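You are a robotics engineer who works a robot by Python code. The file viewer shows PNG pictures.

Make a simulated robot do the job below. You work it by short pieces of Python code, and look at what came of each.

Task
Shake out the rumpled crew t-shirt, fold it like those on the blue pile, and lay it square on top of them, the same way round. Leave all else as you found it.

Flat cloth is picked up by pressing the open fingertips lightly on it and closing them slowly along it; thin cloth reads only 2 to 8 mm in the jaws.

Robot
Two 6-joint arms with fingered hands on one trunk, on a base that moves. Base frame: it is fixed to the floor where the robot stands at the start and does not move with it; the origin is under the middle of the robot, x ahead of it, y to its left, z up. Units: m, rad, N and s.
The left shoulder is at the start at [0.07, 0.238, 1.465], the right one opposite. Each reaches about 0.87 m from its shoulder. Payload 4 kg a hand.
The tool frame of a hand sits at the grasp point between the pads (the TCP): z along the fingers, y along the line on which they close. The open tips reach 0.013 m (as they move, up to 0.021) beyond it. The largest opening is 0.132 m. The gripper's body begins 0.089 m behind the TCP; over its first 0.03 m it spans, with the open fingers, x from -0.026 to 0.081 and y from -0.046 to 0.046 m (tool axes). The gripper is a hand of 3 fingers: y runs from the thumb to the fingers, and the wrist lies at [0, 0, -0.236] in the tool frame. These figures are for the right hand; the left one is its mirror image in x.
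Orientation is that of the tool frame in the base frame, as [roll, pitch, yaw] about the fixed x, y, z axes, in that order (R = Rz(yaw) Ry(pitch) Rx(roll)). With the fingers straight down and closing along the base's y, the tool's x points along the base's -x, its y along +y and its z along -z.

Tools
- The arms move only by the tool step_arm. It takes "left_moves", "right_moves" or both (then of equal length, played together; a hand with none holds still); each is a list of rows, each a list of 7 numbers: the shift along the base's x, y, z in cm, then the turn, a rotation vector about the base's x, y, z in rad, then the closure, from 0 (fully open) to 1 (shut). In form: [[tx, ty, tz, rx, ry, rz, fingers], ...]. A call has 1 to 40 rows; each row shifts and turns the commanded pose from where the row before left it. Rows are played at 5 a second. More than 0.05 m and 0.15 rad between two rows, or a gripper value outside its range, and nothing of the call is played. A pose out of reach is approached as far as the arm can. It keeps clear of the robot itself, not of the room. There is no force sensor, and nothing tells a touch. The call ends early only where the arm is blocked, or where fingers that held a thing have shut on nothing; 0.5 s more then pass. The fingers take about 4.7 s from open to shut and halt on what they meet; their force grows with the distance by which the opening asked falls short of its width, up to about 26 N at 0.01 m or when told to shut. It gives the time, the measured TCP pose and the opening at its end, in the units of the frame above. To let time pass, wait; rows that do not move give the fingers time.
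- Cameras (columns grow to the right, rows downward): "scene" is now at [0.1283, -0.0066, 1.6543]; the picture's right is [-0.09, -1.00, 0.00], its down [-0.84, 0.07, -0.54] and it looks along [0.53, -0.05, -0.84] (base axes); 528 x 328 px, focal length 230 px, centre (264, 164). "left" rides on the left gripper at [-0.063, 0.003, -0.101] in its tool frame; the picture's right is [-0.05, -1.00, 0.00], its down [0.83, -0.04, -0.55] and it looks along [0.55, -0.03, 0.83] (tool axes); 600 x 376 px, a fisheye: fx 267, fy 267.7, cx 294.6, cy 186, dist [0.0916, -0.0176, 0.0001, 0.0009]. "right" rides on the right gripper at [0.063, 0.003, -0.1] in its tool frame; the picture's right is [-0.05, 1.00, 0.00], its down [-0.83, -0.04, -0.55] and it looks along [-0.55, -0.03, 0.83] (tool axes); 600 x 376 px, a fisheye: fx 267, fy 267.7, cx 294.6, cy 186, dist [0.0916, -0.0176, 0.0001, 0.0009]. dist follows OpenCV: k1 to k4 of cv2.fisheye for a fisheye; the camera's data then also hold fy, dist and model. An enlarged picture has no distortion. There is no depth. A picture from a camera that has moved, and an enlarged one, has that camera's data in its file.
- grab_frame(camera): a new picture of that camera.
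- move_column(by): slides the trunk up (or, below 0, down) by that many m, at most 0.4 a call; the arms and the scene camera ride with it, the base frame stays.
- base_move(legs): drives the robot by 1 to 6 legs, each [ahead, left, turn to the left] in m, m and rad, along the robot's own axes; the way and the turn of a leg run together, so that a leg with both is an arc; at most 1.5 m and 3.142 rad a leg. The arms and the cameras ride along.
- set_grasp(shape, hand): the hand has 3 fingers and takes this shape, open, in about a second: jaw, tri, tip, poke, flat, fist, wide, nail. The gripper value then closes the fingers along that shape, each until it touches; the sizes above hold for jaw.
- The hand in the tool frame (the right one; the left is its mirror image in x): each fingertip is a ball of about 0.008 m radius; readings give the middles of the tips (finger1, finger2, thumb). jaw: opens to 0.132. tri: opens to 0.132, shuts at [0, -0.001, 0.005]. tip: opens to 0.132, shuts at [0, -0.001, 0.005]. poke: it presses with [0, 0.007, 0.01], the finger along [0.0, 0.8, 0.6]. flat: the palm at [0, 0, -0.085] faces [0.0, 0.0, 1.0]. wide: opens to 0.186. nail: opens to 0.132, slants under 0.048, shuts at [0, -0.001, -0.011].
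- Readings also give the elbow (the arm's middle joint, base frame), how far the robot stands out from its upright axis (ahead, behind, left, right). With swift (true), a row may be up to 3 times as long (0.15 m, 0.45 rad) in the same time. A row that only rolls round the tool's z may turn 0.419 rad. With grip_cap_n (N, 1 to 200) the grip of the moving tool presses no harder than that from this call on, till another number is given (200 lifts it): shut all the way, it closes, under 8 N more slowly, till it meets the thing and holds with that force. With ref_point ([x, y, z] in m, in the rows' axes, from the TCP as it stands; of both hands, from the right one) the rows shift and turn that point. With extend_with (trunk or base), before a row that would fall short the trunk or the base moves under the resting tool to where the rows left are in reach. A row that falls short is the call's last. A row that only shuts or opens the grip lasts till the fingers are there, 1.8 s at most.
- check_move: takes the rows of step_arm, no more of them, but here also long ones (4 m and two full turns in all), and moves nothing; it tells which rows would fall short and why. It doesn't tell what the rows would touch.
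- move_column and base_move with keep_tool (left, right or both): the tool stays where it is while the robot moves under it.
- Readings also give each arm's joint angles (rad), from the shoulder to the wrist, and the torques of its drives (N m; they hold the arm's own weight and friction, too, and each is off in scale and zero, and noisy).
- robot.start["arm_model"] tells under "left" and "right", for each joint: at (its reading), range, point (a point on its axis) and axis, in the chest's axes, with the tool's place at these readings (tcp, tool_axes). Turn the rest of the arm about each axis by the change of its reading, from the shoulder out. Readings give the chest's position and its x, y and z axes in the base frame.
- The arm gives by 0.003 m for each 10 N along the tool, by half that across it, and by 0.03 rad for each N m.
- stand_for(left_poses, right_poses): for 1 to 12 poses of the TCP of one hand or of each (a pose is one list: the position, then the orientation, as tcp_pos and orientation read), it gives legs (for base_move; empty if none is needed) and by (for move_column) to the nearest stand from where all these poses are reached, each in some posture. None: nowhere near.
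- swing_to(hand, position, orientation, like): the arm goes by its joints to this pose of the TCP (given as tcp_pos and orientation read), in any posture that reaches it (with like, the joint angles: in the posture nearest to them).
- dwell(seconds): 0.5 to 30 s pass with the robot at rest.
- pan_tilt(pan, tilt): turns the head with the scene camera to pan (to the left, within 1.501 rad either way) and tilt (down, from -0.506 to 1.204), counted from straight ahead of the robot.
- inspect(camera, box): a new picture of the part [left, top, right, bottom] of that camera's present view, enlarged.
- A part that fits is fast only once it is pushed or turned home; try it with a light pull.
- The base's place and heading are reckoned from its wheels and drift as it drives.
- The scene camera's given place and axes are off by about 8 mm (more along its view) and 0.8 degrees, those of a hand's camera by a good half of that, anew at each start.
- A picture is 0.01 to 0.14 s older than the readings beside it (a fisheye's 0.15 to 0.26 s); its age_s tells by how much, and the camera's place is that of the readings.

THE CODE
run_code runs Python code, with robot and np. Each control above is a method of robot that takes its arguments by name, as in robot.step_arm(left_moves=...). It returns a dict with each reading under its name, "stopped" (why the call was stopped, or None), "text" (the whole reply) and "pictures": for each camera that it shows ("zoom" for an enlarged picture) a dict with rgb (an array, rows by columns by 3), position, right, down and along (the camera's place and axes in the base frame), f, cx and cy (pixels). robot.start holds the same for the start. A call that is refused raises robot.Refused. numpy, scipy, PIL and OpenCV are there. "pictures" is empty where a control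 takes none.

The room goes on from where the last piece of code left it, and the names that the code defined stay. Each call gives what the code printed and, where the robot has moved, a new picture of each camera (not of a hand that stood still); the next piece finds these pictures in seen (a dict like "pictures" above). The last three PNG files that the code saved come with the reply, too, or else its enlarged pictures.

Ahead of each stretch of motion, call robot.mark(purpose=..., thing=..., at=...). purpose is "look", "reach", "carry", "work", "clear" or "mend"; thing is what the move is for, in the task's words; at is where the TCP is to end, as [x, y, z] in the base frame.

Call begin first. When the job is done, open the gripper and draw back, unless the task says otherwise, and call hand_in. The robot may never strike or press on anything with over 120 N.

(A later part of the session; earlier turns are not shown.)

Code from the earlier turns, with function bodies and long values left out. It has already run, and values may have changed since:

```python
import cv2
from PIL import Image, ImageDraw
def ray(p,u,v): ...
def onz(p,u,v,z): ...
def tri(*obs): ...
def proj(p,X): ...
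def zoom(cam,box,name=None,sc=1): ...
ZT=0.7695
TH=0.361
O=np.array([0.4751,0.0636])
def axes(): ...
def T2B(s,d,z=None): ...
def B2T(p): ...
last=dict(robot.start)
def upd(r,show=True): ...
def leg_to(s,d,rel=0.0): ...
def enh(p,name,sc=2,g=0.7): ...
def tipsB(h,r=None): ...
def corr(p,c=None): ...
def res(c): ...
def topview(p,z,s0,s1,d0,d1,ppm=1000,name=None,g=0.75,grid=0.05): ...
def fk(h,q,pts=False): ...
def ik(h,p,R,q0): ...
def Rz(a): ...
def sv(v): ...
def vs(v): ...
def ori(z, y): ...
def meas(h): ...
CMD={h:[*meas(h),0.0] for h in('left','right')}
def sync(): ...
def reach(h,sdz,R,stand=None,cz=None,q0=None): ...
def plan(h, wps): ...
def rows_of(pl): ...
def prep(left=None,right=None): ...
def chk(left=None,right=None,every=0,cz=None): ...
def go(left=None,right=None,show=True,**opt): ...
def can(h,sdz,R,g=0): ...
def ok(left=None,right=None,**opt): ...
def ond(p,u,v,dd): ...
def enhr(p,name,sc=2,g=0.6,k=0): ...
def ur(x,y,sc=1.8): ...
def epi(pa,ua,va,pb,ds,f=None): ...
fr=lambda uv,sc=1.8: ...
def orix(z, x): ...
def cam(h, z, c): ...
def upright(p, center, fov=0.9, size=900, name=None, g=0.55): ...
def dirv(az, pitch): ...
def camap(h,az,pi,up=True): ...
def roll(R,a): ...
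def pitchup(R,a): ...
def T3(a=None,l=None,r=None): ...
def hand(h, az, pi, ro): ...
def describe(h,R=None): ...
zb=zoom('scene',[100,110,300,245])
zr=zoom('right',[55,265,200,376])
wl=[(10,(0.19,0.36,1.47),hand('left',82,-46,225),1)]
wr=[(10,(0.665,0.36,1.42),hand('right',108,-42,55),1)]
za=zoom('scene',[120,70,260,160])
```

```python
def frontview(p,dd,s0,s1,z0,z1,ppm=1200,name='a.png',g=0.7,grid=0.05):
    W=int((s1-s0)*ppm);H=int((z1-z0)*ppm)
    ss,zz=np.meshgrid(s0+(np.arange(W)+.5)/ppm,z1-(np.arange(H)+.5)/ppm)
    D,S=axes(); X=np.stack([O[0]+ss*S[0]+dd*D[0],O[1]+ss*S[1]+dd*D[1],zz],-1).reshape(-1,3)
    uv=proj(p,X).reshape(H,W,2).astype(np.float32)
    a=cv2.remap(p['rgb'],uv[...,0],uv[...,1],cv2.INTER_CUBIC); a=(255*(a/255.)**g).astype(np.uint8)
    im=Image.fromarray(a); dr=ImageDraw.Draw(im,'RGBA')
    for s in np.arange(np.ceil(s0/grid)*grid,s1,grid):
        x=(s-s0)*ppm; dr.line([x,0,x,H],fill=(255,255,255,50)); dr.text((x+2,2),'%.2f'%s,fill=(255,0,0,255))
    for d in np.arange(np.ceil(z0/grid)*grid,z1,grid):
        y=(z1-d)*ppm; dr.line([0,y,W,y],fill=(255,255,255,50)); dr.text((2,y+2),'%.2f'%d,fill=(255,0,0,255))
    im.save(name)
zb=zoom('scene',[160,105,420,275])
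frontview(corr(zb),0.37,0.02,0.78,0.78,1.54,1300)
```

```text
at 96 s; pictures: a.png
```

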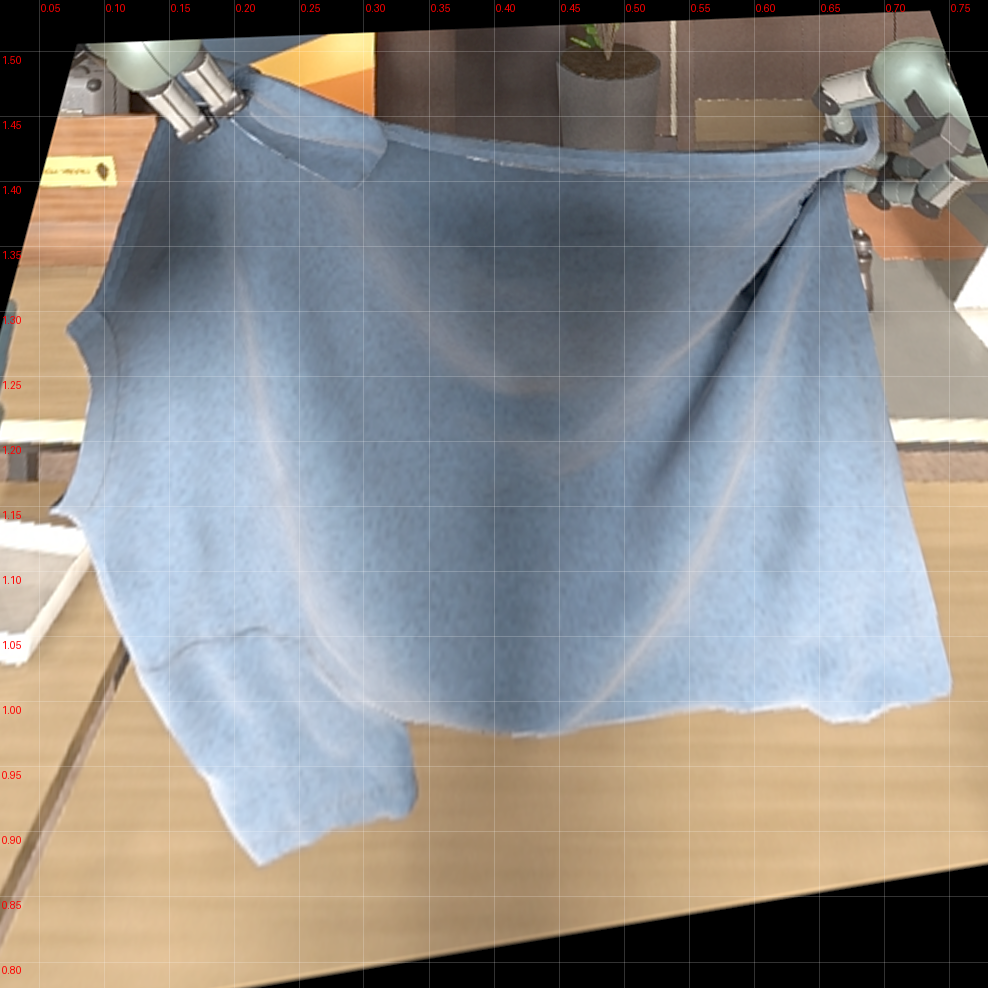

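```python
def shake(p0,p1): return [(1,p1,None,1),(1,p1,None,1),(1,p0,None,1),(1,p0,None,1)]
wl=shake((0.182,0.36,1.48),(0.186,0.385,1.59))*2+[(3,None,None,1)]
wr=shake((0.668,0.36,1.43),(0.666,0.385,1.54))*2+[(3,None,None,1)]
robot.mark(purpose='work',thing='crew t-shirt (shake out)',at=list(T2B(0.182,0.36,1.48)))
if ok(wl,wr,swift=True): go(wl,wr,swift=True)
zb=zoom('scene',[160,105,420,275])
frontview(corr(zb),0.37,0.02,0.78,0.78,1.54,1300)
```

```text
t 99.7 stopped None
left sdz [0.1813 0.3592 1.4809] gap 0.0063 q [1.176, 0.105, 0.0, 1.59, 0.208, -1.993, -2.407]
right sdz [0.6673 0.359  1.4306] gap 0.0078 q [1.004, 0.166, 0.0, 1.684, 0.417, -1.857, 2.407]
robot sd [ 0.4344 -0.3314] rel head -0.006 chest z 1.4649
left err [-0.0007 -0.0008  0.0009] 0.005
right err [-0.0007 -0.001   0.0006] 0.003
at 100 s; pictures: scene, right, left, a.png
```

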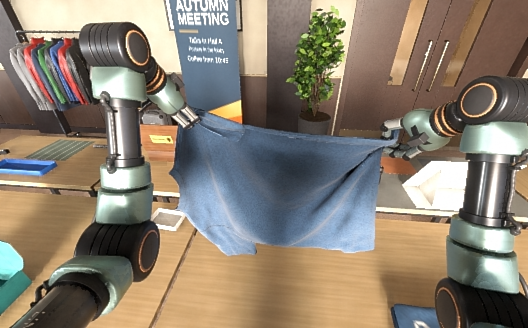

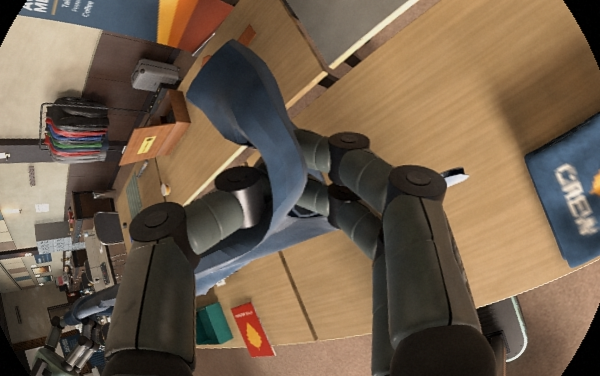

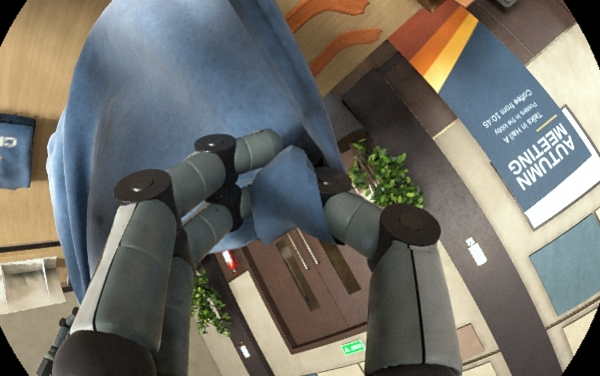

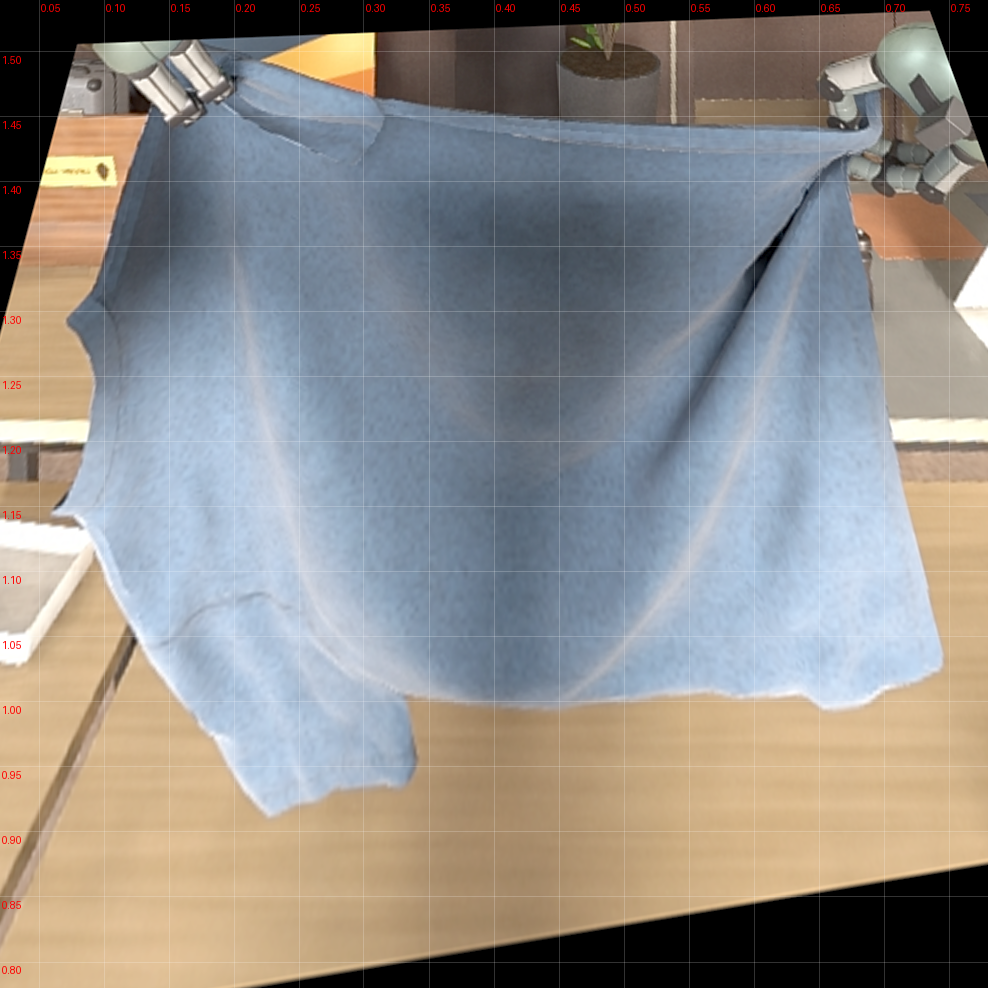

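```python
st=(0.425,-0.56)
for P,R,h,q0 in [((0.172,-0.08,1.30),hand('left',85,-45,240),'left',[0.5,0,0,2,0.1,-1.9,-2.6]),((0.658,-0.08,1.25),hand('right',100,-45,65),'right',[0.5,0,0,2,0.1,-1.9,2.6]),
                 ((0.172,-0.03,1.30),hand('left',85,-35,240),'left',[0.5,0,0,2,0.1,-1.9,-2.6])]:
    q,e=reach(h,P,R,stand=st,q0=q0); print(h,P,q.round(2),round(e,4))
for cz in (1.265,1.3):
  for P,R,h,q0 in [((0.172,0.18,0.93),hand('left',85,-50,250),'left',[0.5,0,0,1,0.1,-1.2,-2.6]),((0.658,0.14,0.91),hand('right',100,-50,70),'right',[0.5,0,0,1,0.1,-1.2,2.6]),((0.172,0.2,0.81),hand('left',85,-50,250),'left',[0.5,0,0,1,0.1,-1.2,-2.6]),((0.658,0.15,0.8),hand('right',100,-55,70),'right',[0.5,0,0,1,0.1,-1.2,2.6])]:
    q,e=reach(h,P,R,stand=st,cz=cz,q0=q0); print(cz,h,P,q.round(2),round(e,4))
```

```text
left (0.172, -0.08, 1.3) [ 0.32  0.38  0.    2.51  0.45 -1.99 -2.32] 0.0038
right (0.658, -0.08, 1.25) [ 0.13  0.3   0.    2.51  0.37 -1.8   2.86] 0.0
left (0.172, -0.03, 1.3) [ 0.24  0.33  0.    2.44  0.32 -1.67 -2.41] 0.0
1.265 left (0.172, 0.18, 0.93) [ 0.64  0.07  0.    1.29  0.13 -1.24 -2.9 ] 0.0
1.265 right (0.658, 0.14, 0.91) [ 0.5   0.06  0.    1.46  0.18 -1.27  2.62] 0.0
1.265 left (0.172, 0.2, 0.81) [ 0.7   0.05  0.    0.81  0.15 -0.82 -2.96] 0.0
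1.265 right (0.658, 0.15, 0.8) [ 0.55  0.04  0.    1.07  0.16 -1.02  2.57] 0.0
1.3 left (0.172, 0.18, 0.93) [ 0.62  0.06  0.    1.22  0.13 -1.14 -2.91] 0.0
1.3 right (0.658, 0.14, 0.91) [ 0.47  0.05  0.    1.39  0.18 -1.17  2.6 ] 0.0
1.3 left (0.172, 0.2, 0.81) [ 0.75  0.05  0.    0.61  0.17 -0.67 -2.99] 0.0
1.3 right (0.658, 0.15, 0.8) [ 0.56  0.04  0.    0.93  0.17 -0.9   2.54] 0.0
at 100 s; pictures: none, as the robot has not moved
```

```python
robot.mark(purpose='carry',thing='crew t-shirt (lay it flat, print down)',at=list(T2B(0.17,0.58,0.82)))
upd(robot.base_move(legs=[leg_to(0.425,-0.60)])); sync()
pl=B2T(meas('left')[0]); pr=B2T(meas('right')[0])
wl=[(5,(pl[0],-0.01,1.45),hand('left',84,-34,232),1),(6,(pl[0],-0.06,1.27),hand('left',85,-45,245),1)]
wr=[(5,(pr[0],-0.01,1.40),hand('right',104,-34,60),1),(6,(pr[0],-0.06,1.22),hand('right',100,-45,68),1)]
if ok(wl,wr):
    go(wl,wr)
    upd(robot.move_column(by=-0.2)); sync()
```

```text
t 102.4 stopped None
left sdz [0.1711 0.0887 1.4818] gap 0.0063 q [1.176, 0.105, 0.0, 1.588, 0.206, -1.991, -2.407]
right sdz [0.6577 0.0905 1.4315] gap 0.0078 q [1.004, 0.166, 0.0, 1.682, 0.417, -1.855, 2.405]
robot sd [ 0.4215 -0.5965] rel head 0.0 chest z 1.4649
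left hand would fall short: row 2, 6 (row 2: joint 5 at its end (1 is at the shoulder); short by 0.025 m and 0.035 rad; another posture of the arm reaches the last pose; with extend_with the robot looks for a place from which the rows are in reach)
left fingertips at the last pose, as now bent (base frame): [[0.473, -0.111, 1.257], [0.487, -0.129, 1.265], [0.484, -0.113, 1.272]]
right fingertips at the last pose, as now bent (base frame): [[0.66, -0.584, 1.215], [0.643, -0.568, 1.209], [0.655, -0.568, 1.223]]
at 102 s; pictures: scene, right, left
```

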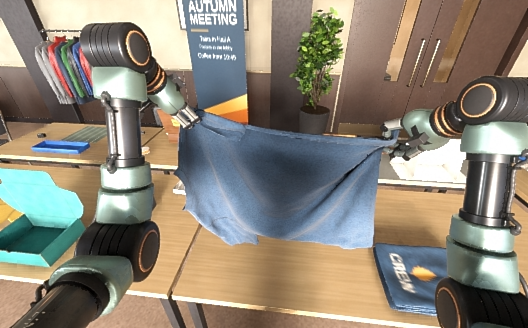

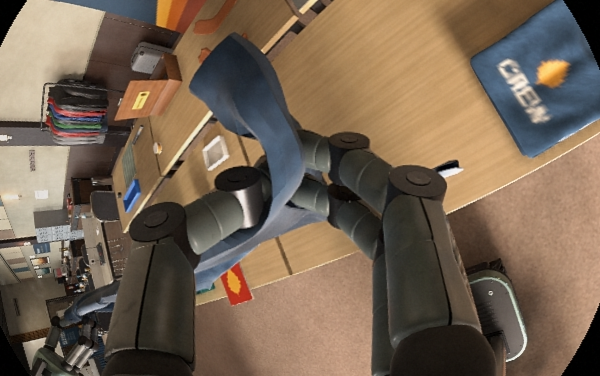

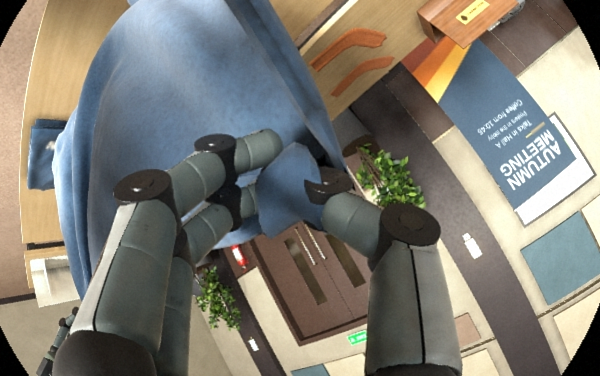

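```python
wl=[(5,(pl[0],-0.005,1.41),hand('left',84,-30,232),1),(6,(pl[0],-0.06,1.24),hand('left',85,-42,245),1)]
wr=[(5,(pr[0],-0.005,1.36),hand('right',104,-32,60),1),(6,(pr[0],-0.06,1.19),hand('right',100,-44,68),1)]
if ok(wl,wr):
    go(wl,wr)
    upd(robot.move_column(by=-0.19)); sync()
    upd(robot.pan_tilt(pan=0.0,tilt=0.85),False)
```

```text
t 107.6 stopped None
left sdz [ 0.1713 -0.0586  1.2391] gap 0.0063 q [0.175, 0.248, 0.0, 2.349, 0.26, -1.658, -2.583]
right sdz [ 0.6578 -0.0592  1.1892] gap 0.0078 q [0.086, 0.197, 0.0, 2.279, 0.276, -1.546, 2.758]
robot sd [ 0.4214 -0.5964] rel head 0.0 chest z 1.4649
left err [ 0.0001  0.0014 -0.0009] 0.002
right err [ 0.0001  0.0008 -0.0008] 0.005
t 110.6 stopped None
left sdz [ 0.1713 -0.0596  1.0502] gap 0.0063 q [0.175, 0.25, 0.0, 2.351, 0.262, -1.658, -2.581]
right sdz [ 0.6571 -0.0593  1.0006] gap 0.0078 q [0.089, 0.192, 0.0, 2.279, 0.272, -1.55, 2.754]
robot sd [ 0.4214 -0.5964] rel head 0.0 chest z 1.2753
at 112 s; pictures: scene, right, left
```

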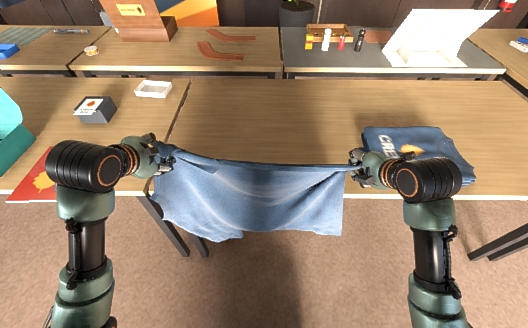

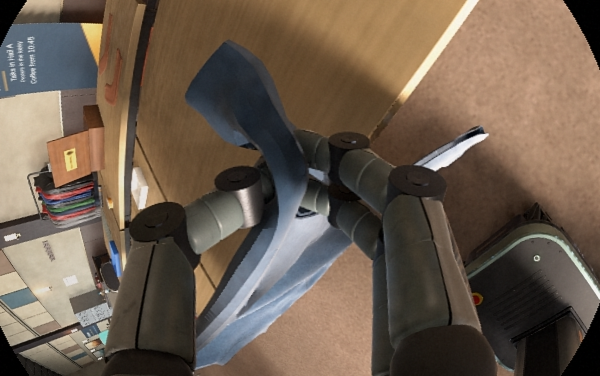

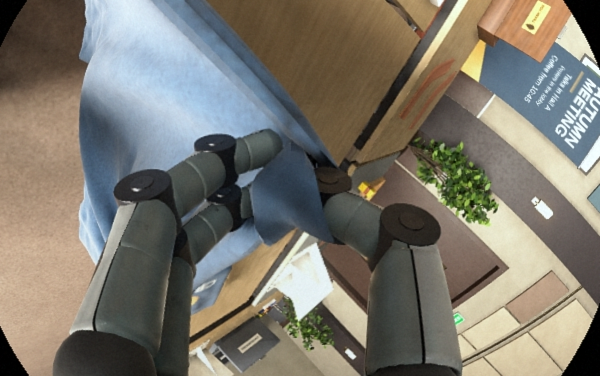

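```python
p=corr(seen['scene'])
topview(p,ZT,-0.3,1.4,-0.15,0.9,620,'a.png',grid=0.1);
```

```text
at 112 s; pictures: a.png
```

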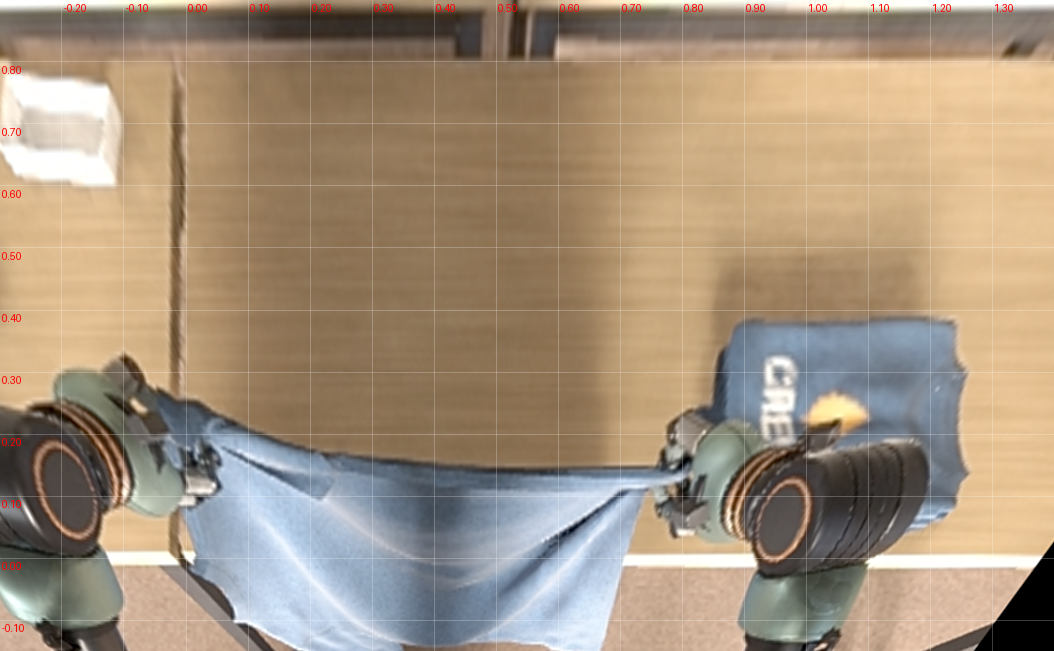

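```python
wl=[(4,(0.175,0.02,0.98),hand('left',85,-45,247),1),(6,(0.18,0.15,0.89),hand('left',85,-50,250),1)]
wr=[(4,(0.661,0.0,0.945),hand('right',100,-47,69),1),(6,(0.666,0.10,0.875),hand('right',100,-52,70),1)]
if ok(wl,wr):
    go(wl,wr)
    upd(robot.base_move(legs=[leg_to(0.4214,-0.19)])); sync()
```

```text
t 115.0 stopped None
left sdz [0.1791 0.1517 0.8882] gap 0.0063 q [0.621, 0.04, 0.0, 1.168, 0.105, -1.091, -2.904]
right sdz [0.6665 0.1018 0.8733] gap 0.0078 q [0.469, 0.079, 0.0, 1.377, 0.202, -1.187, 2.597]
robot sd [ 0.4214 -0.5964] rel head 0.0 chest z 1.2753
left err [-0.0009  0.0017 -0.0018] 0.003
right err [ 0.0005  0.0018 -0.0017] 0.006
t 118.0 stopped None
left sdz [0.1836 0.5596 0.8889] gap 0.0063 q [0.62, 0.04, 0.0, 1.168, 0.105, -1.091, -2.902]
right sdz [0.6712 0.5068 0.8742] gap 0.0078 q [0.468, 0.079, 0.0, 1.379, 0.202, -1.189, 2.597]
robot sd [ 0.4248 -0.188 ] rel head -0.008 chest z 1.2753
at 118 s; pictures: scene, right, left
```

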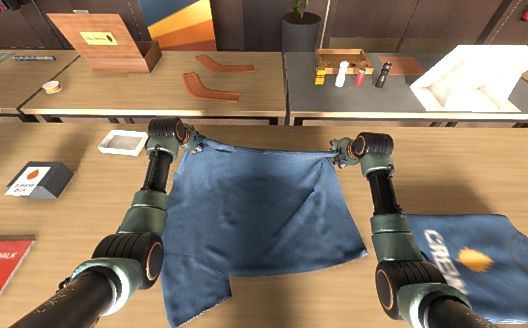

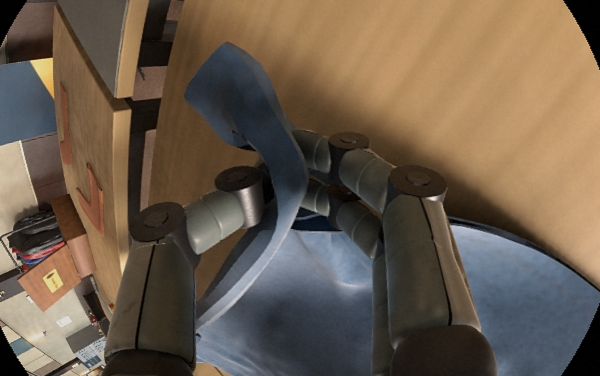

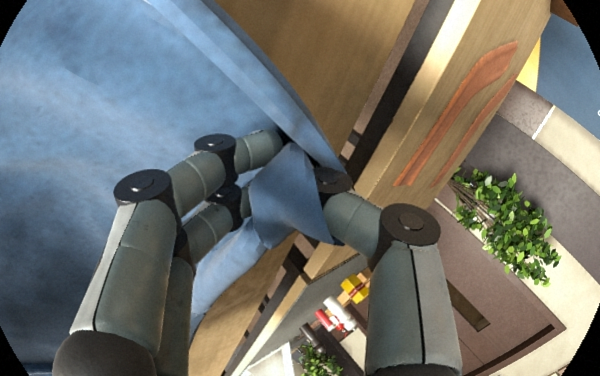

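```python
r=upd(robot.pan_tilt(pan=0.0,tilt=1.05),False)
def mosaic(z,s0,s1,d0,d1,ppm=1200,name='a.png',g=0.7,grid=0.05,n=2):
    # sharp top view from several enlarged scene pictures
    p=corr(robot.grab_frame(camera='scene')['pictures']['scene'])
    uv=proj(p,[T2B(s,d,z) for s in(s0,s1) for d in(d0,d1)])
    u0,v0=np.clip(uv.min(0),0,[527,327]); u1,v1=np.clip(uv.max(0),0,[528,328])
    out=topview(p,z,s0,s1,d0,d1,ppm,None,g)
    for i in range(n):
        for j in range(n):
            b=[max(0,u0+(u1-u0)*i/n-4),max(0,v0+(v1-v0)*j/n-4),min(528,u0+(u1-u0)*(i+1)/n+4),min(328,v0+(v1-v0)*(j+1)/n+4)]
            q=corr(zoom('scene',b)); a=topview(q,z,s0,s1,d0,d1,ppm,None,g)
            q2=dict(q); q2['rgb']=np.full_like(q['rgb'],255); m=cv2.erode(topview(q2,z,s0,s1,d0,d1,ppm,None,1)[...,0],np.ones((7,7)))>250
            out[m]=a[m]
    H,W=out.shape[:2]; im=Image.fromarray(out); dr=ImageDraw.Draw(im,'RGBA')
    for s in np.arange(np.ceil(s0/grid)*grid,s1,grid):
        x=(s-s0)*ppm; dr.line([x,0,x,H],fill=(255,255,255,45)); dr.text((x+2,2),'%.2f'%s,fill=(255,0,0,255))
    for d in np.arange(np.ceil(d0/grid)*grid,d1,grid):
        y=(d1-d)*ppm; dr.line([0,y,W,y],fill=(255,255,255,45)); dr.text((2,y+2),'%.2f'%d,fill=(255,0,0,255))
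    im.save(name); return out
mosaic(0.778,-0.05,0.90,-0.05,0.75,1200);
```

```text
at 120 s; pictures: scene, a.png
```

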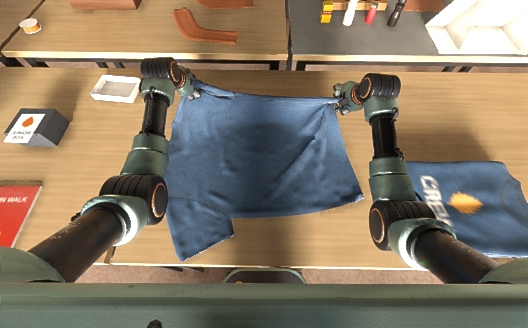

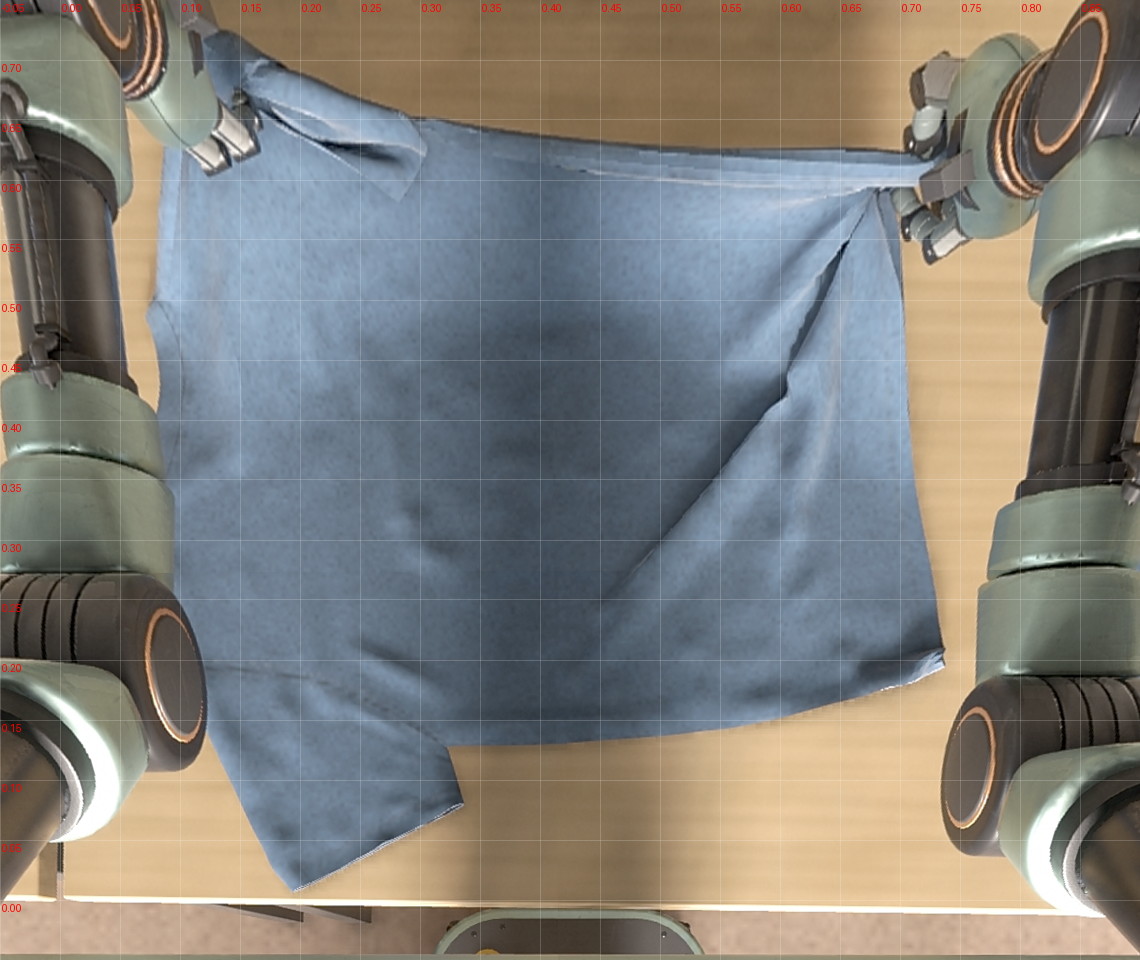

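```python
ZT=0.775
def reframe(ds,d0,slope):
    # the table's corner was seen at (ds,d0), its edge with this slope
    global O,TH
    O=T2B(ds,d0); TH=TH+np.arctan(slope)
reframe(0.002,0.003,-0.0127)
upd(last)
print(describe('left'),describe('right'))
pl=B2T(CMD['left'][0]); pr=B2T(CMD['right'][0]); print(pl,pr)
zr=zoom('scene',[315,70,385,125]); enh(zr,'a.png',2,0.6)
```

```text
t 119.8 stopped None
left sdz [0.1747 0.5606 0.8877] gap 0.0063 q [0.621, 0.04, 0.0, 1.164, 0.105, -1.089, -2.904]
right sdz [0.6626 0.5138 0.8733] gap 0.0078 q [0.468, 0.079, 0.0, 1.377, 0.202, -1.189, 2.597]
robot sd [ 0.4253 -0.1854] rel head 0.005 chest z 1.2753
(np.float64(85.7), np.float64(-50.0), np.float64(-109.8)) (np.float64(100.7), np.float64(-51.7), np.float64(70.5))
[0.1745 0.5589 0.8889] [0.6627 0.5123 0.8742]
at 120 s; pictures: a.png
```

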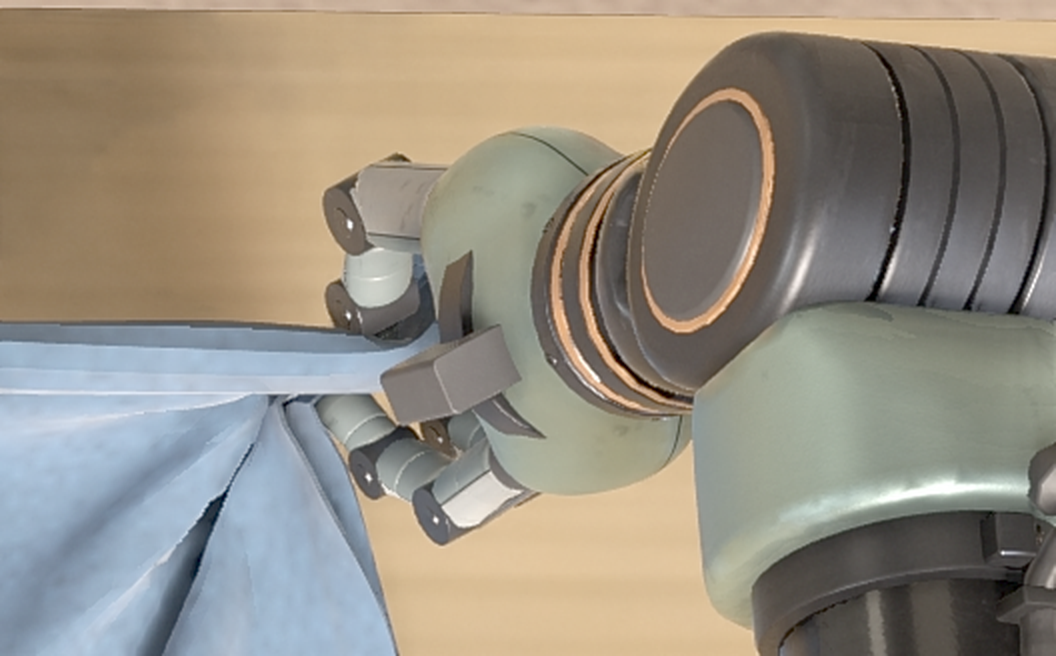

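```python
wl=[(5,(0.174,0.58,0.855),hand('left',85,-50,250),1)]
wr=[(5,(0.668,0.535,0.82),hand('right',100,-56,70),1),(4,None,None,0.62),(5,(0.745,0.535,0.865),hand('right',100,-58,70),0.6)]
robot.mark(purpose='work',thing='hem corner of the crew t-shirt (flatten)',at=list(T2B(0.745,0.535,0.865)))
if ok(wl,wr): go(wl,wr)
mosaic(0.78,0.35,0.90,0.1,0.75,1600);
```

```text
t 125.3 stopped None
left sdz [0.1746 0.5803 0.8542] gap 0.0063 q [0.698, 0.038, 0.0, 0.93, 0.12, -0.935, -2.936]
right sdz [0.7445 0.5356 0.8651] gap 0.0507 q [0.639, 0.223, 0.0, 1.096, 0.333, -1.203, 2.506]
robot sd [ 0.4253 -0.1854] rel head 0.005 chest z 1.2753
left err [ 0.0006  0.0003 -0.0008] 0.003
right err [-0.0005  0.0006  0.0001] 0.001
at 125 s; pictures: scene, right, left, a.png
```

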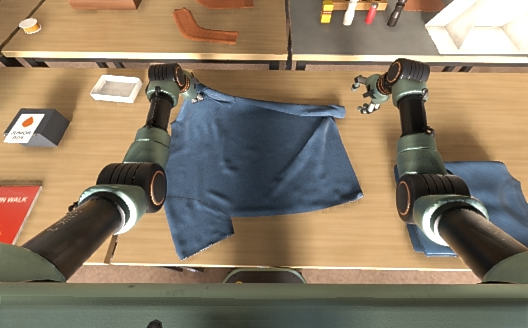

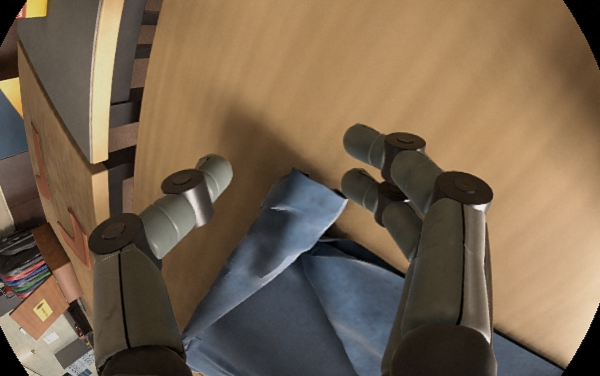

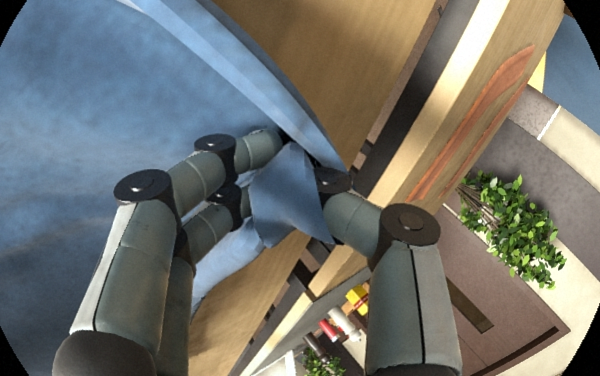

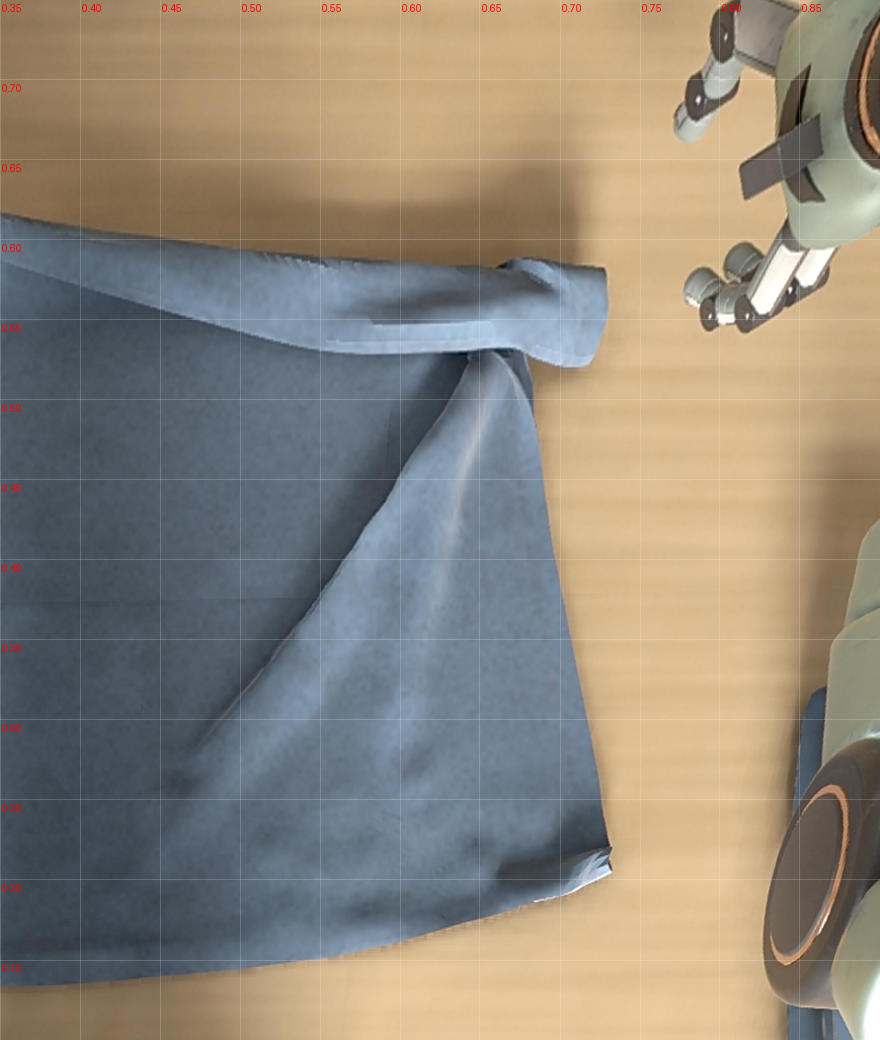

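```python
zr=zoom('right',[235,150,385,290]); enh(zr,'a.png',1.7,0.55)
za=zoom('scene',[305,92,360,132]); enh(za,'b.png',2,0.6); cza=corr(za)
```

```text
at 125 s; pictures: a.png, b.png
```

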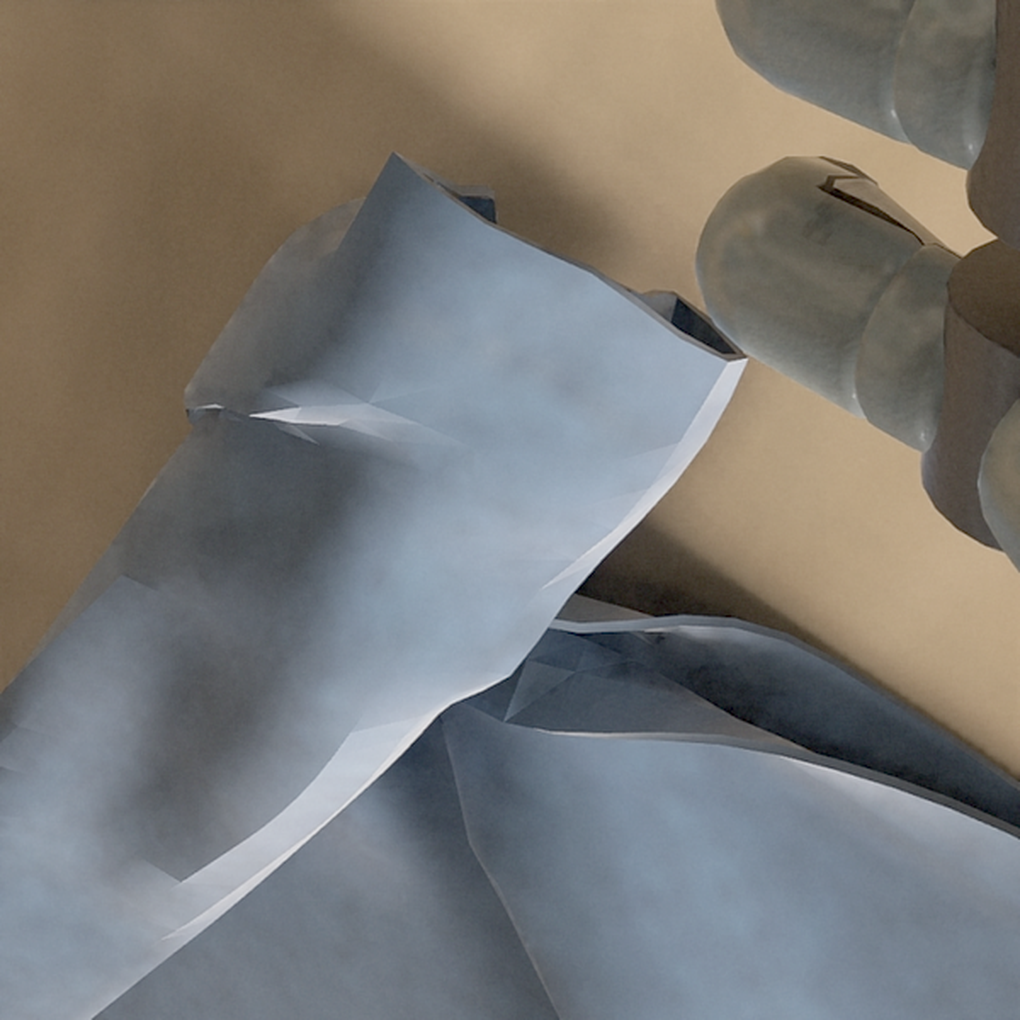

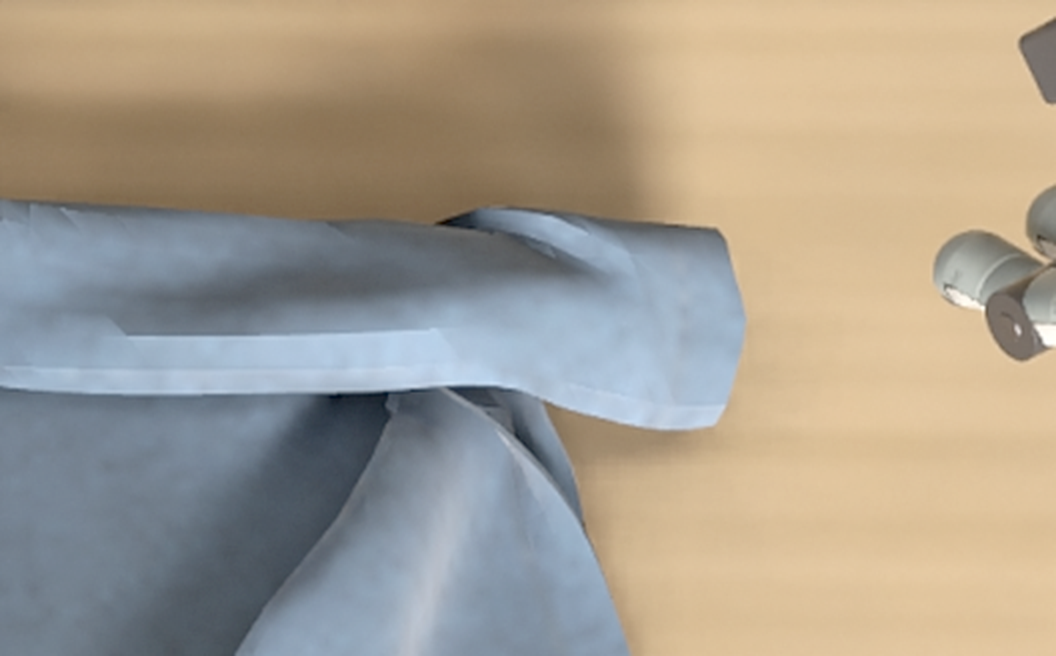

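```python
for a,b in [((715,424),(745,358)),((722,230),(395,155)),((445,388),(447,708)),((432,330),(352,733)),((125,336),(175,882))]:
    X,e=tri((cza,a[0]/2,a[1]/2),(zr,b[0]/1.7,b[1]/1.7)); print(B2T(X),e)
print(B2T(tipsB('right')),proj(cza,tipsB('right'))*2,proj(zr,tipsB('right'))*1.7)
```

```text
[0.7119 0.512  0.7938] [0.0018, 0.0018]
[0.7147 0.5535 0.8121] [0.0014, 0.0014]
[0.6487 0.5134 0.8029] [0.0013, 0.0013]
[0.6444 0.5206 0.8133] [0.0008, 0.0008]
[0.5782 0.5291 0.8007] [0.0011, 0.0011]
[[0.7716 0.5197 0.8462]
 [0.7497 0.5073 0.8415]
 [0.7267 0.5633 0.8788]] [[1054.6591  234.7829]
 [ 956.4666  291.53  ]
 [ 864.384   -27.6093]] [[897.0125 -13.6513]
 [873.4632 302.7268]
 [-85.9092 214.8512]]
at 125 s; pictures: none, as the robot has not moved
```

```python
Rc=hand('right',108,-52,88)
wr=[(3,(0.733,0.495,0.84),hand('right',104,-55,80),0.7),(3,(0.717,0.482,0.811),Rc,0.7),(4,(0.701,0.529,0.808),Rc,0.7)]
robot.mark(purpose='reach',thing='hem corner of the crew t-shirt',at=list(T2B(0.701,0.529,0.808)))
if ok(right=wr): go(right=wr)
print(B2T(tipsB('right')),last['right_fingertips'],last['right_joint torques'])
za=zoom('scene',[305,85,380,140]); enh(za,'b.png',2,0.6); cza=corr(za)
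```

```text
t 128.3 stopped None
left sdz [0.1744 0.58   0.8542] gap 0.0063 q [0.7, 0.038, 0.0, 0.927, 0.12, -0.934, -2.936]
right sdz [0.6997 0.5286 0.8085] gap 0.04 q [0.543, 0.175, 0.0, 1.038, 0.438, -0.983, 2.625]
robot sd [ 0.4253 -0.1854] rel head 0.005 chest z 1.2753
right err [-0.0013 -0.0004  0.0005] 0.003
[[0.7173 0.5156 0.7875]
 [0.6947 0.5067 0.7882]
 [0.6911 0.5526 0.8235]] [[0.0118, 0.0274, 0.0056], [-0.0124, 0.0273, 0.0042], [0.0002, -0.0293, 0.0038]] [13.77, 3.32, -0.18, 4.86, -0.11, 0.33, -0.12]
at 128 s; pictures: scene, right, b.png
```

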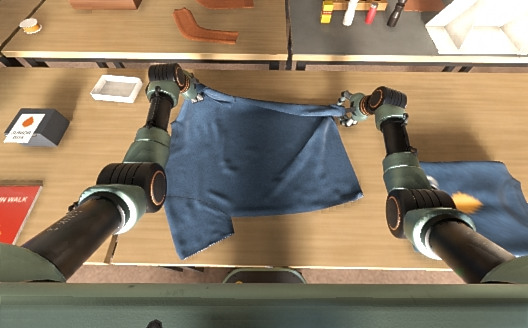

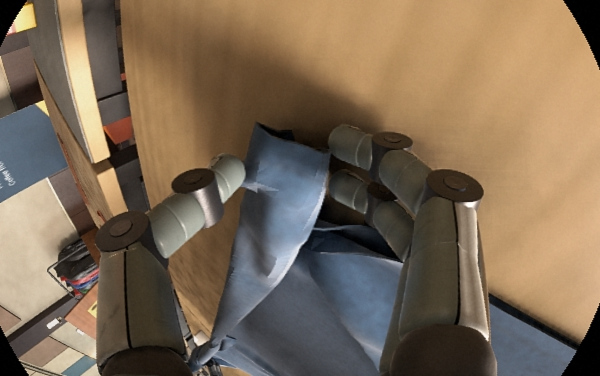

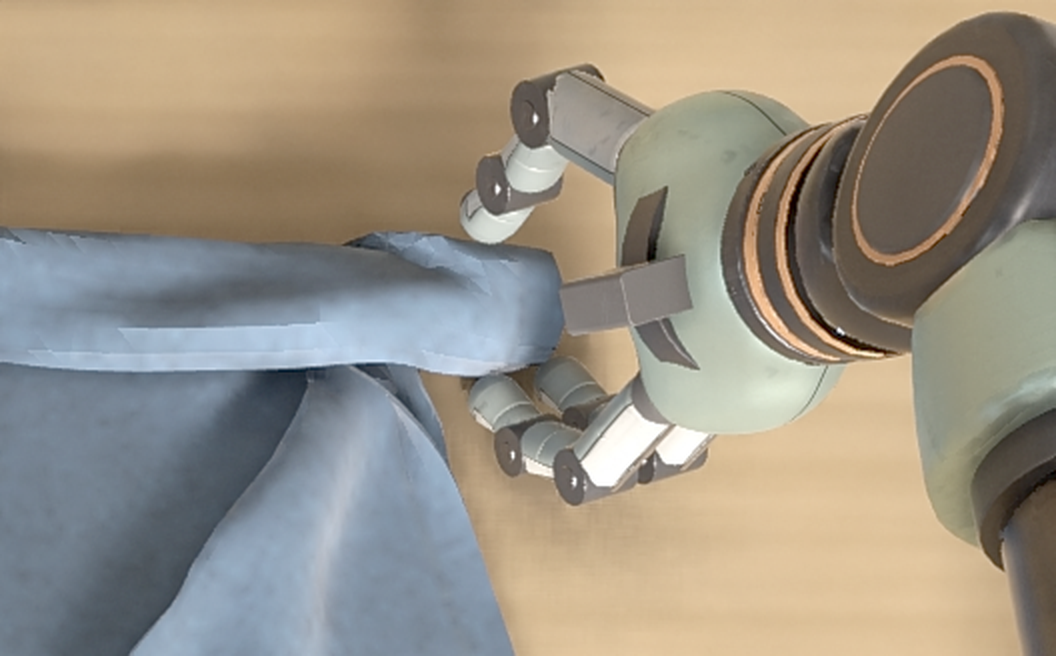

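```python
zr=zoom('right',[225,100,385,260]); enh(zr,'a.png',1.7,0.55)
```

```text
at 128 s; pictures: a.png
```

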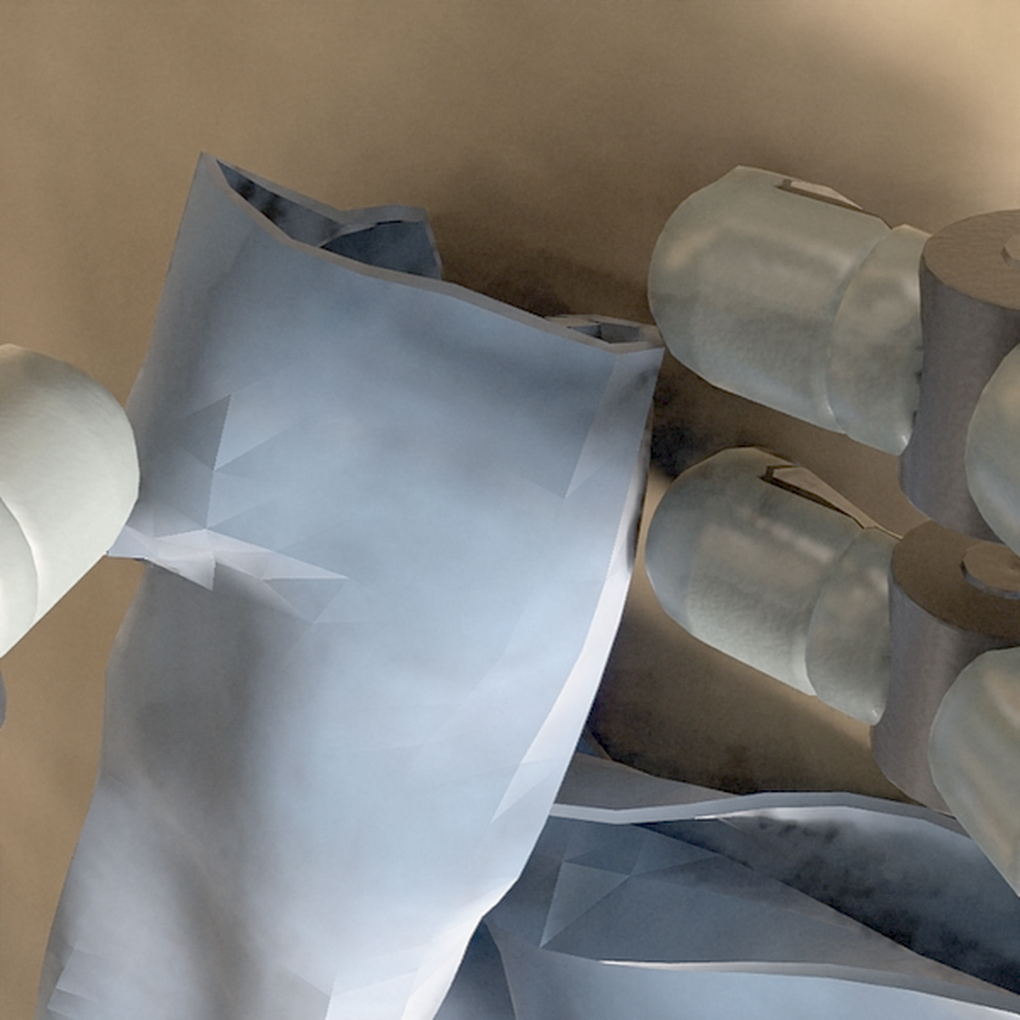

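```python
go(right=[(7,(0.698,0.531,0.802),Rc,1.0),(3,None,None,1.0)])
print(B2T(tipsB('right')),last['right_fingertips'])
zr=zoom('right',[215,90,385,260]); enh(zr,'a.png',1.5,0.55)
```

```text
t 130.8 stopped None
left sdz [0.1745 0.5804 0.854 ] gap 0.0063 q [0.7, 0.038, 0.0, 0.929, 0.12, -0.934, -2.936]
right sdz [0.6981 0.5318 0.8015] gap 0.0067 q [0.557, 0.166, 0.0, 0.998, 0.438, -0.955, 2.613]
robot sd [ 0.4253 -0.1854] rel head 0.005 chest z 1.2753
right err [ 0.0001  0.0008 -0.0005] 0.001
[[0.711  0.5329 0.7958]
 [0.6883 0.5233 0.793 ]
 [0.6968 0.5344 0.8043]] [[0.0124, 0.0062, 0.0027], [-0.0122, 0.0088, 0.0036], [-0.0003, -0.0041, -0.0004]]
at 131 s; pictures: scene, right, a.png
```

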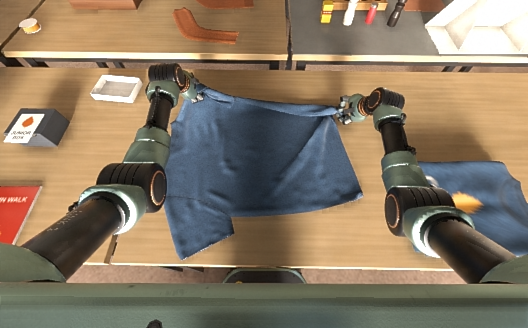

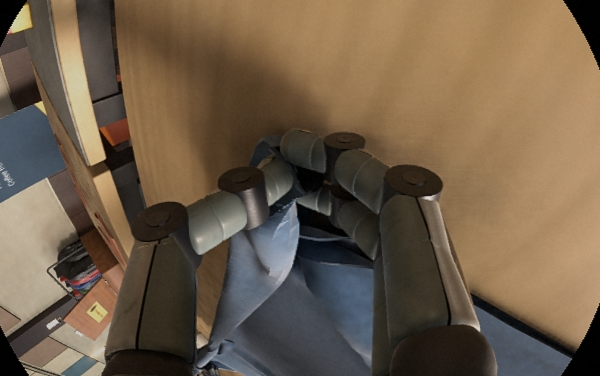

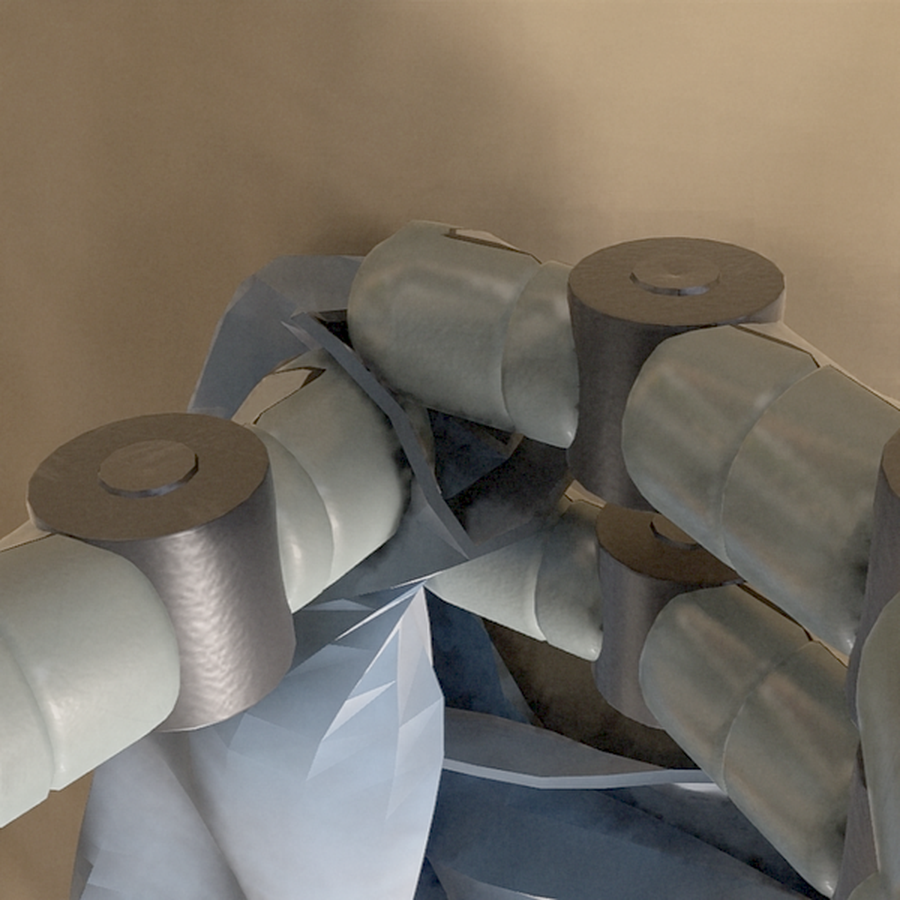

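```python
wr=[(3,(0.704,0.54,0.84),hand('right',106,-52,88),1),(5,(0.712,0.605,0.885),hand('right',102,-48,88),1)]
wl=[(3,None,None,1),(5,(0.174,0.585,0.865),None,1)]
robot.mark(purpose='work',thing='hem corner of the crew t-shirt (flatten)',at=list(T2B(0.712,0.605,0.885)))
if ok(wl,wr): go(wl,wr)
mosaic(0.78,0.0,0.85,-0.02,0.80,1200);
```

```text
t 133.1 stopped None
left sdz [0.1744 0.5855 0.8639] gap 0.0063 q [0.721, 0.038, 0.0, 0.922, 0.119, -0.949, -2.936]
right sdz [0.7121 0.6047 0.8841] gap 0.0067 q [0.801, 0.157, 0.0, 0.813, 0.368, -0.929, 2.716]
robot sd [ 0.4253 -0.1854] rel head 0.005 chest z 1.2753
left err [ 0.0004  0.0005 -0.0011] 0.003
right err [ 0.0001 -0.0003 -0.0009] 0.003
at 134 s; pictures: scene, right, left, a.png
```

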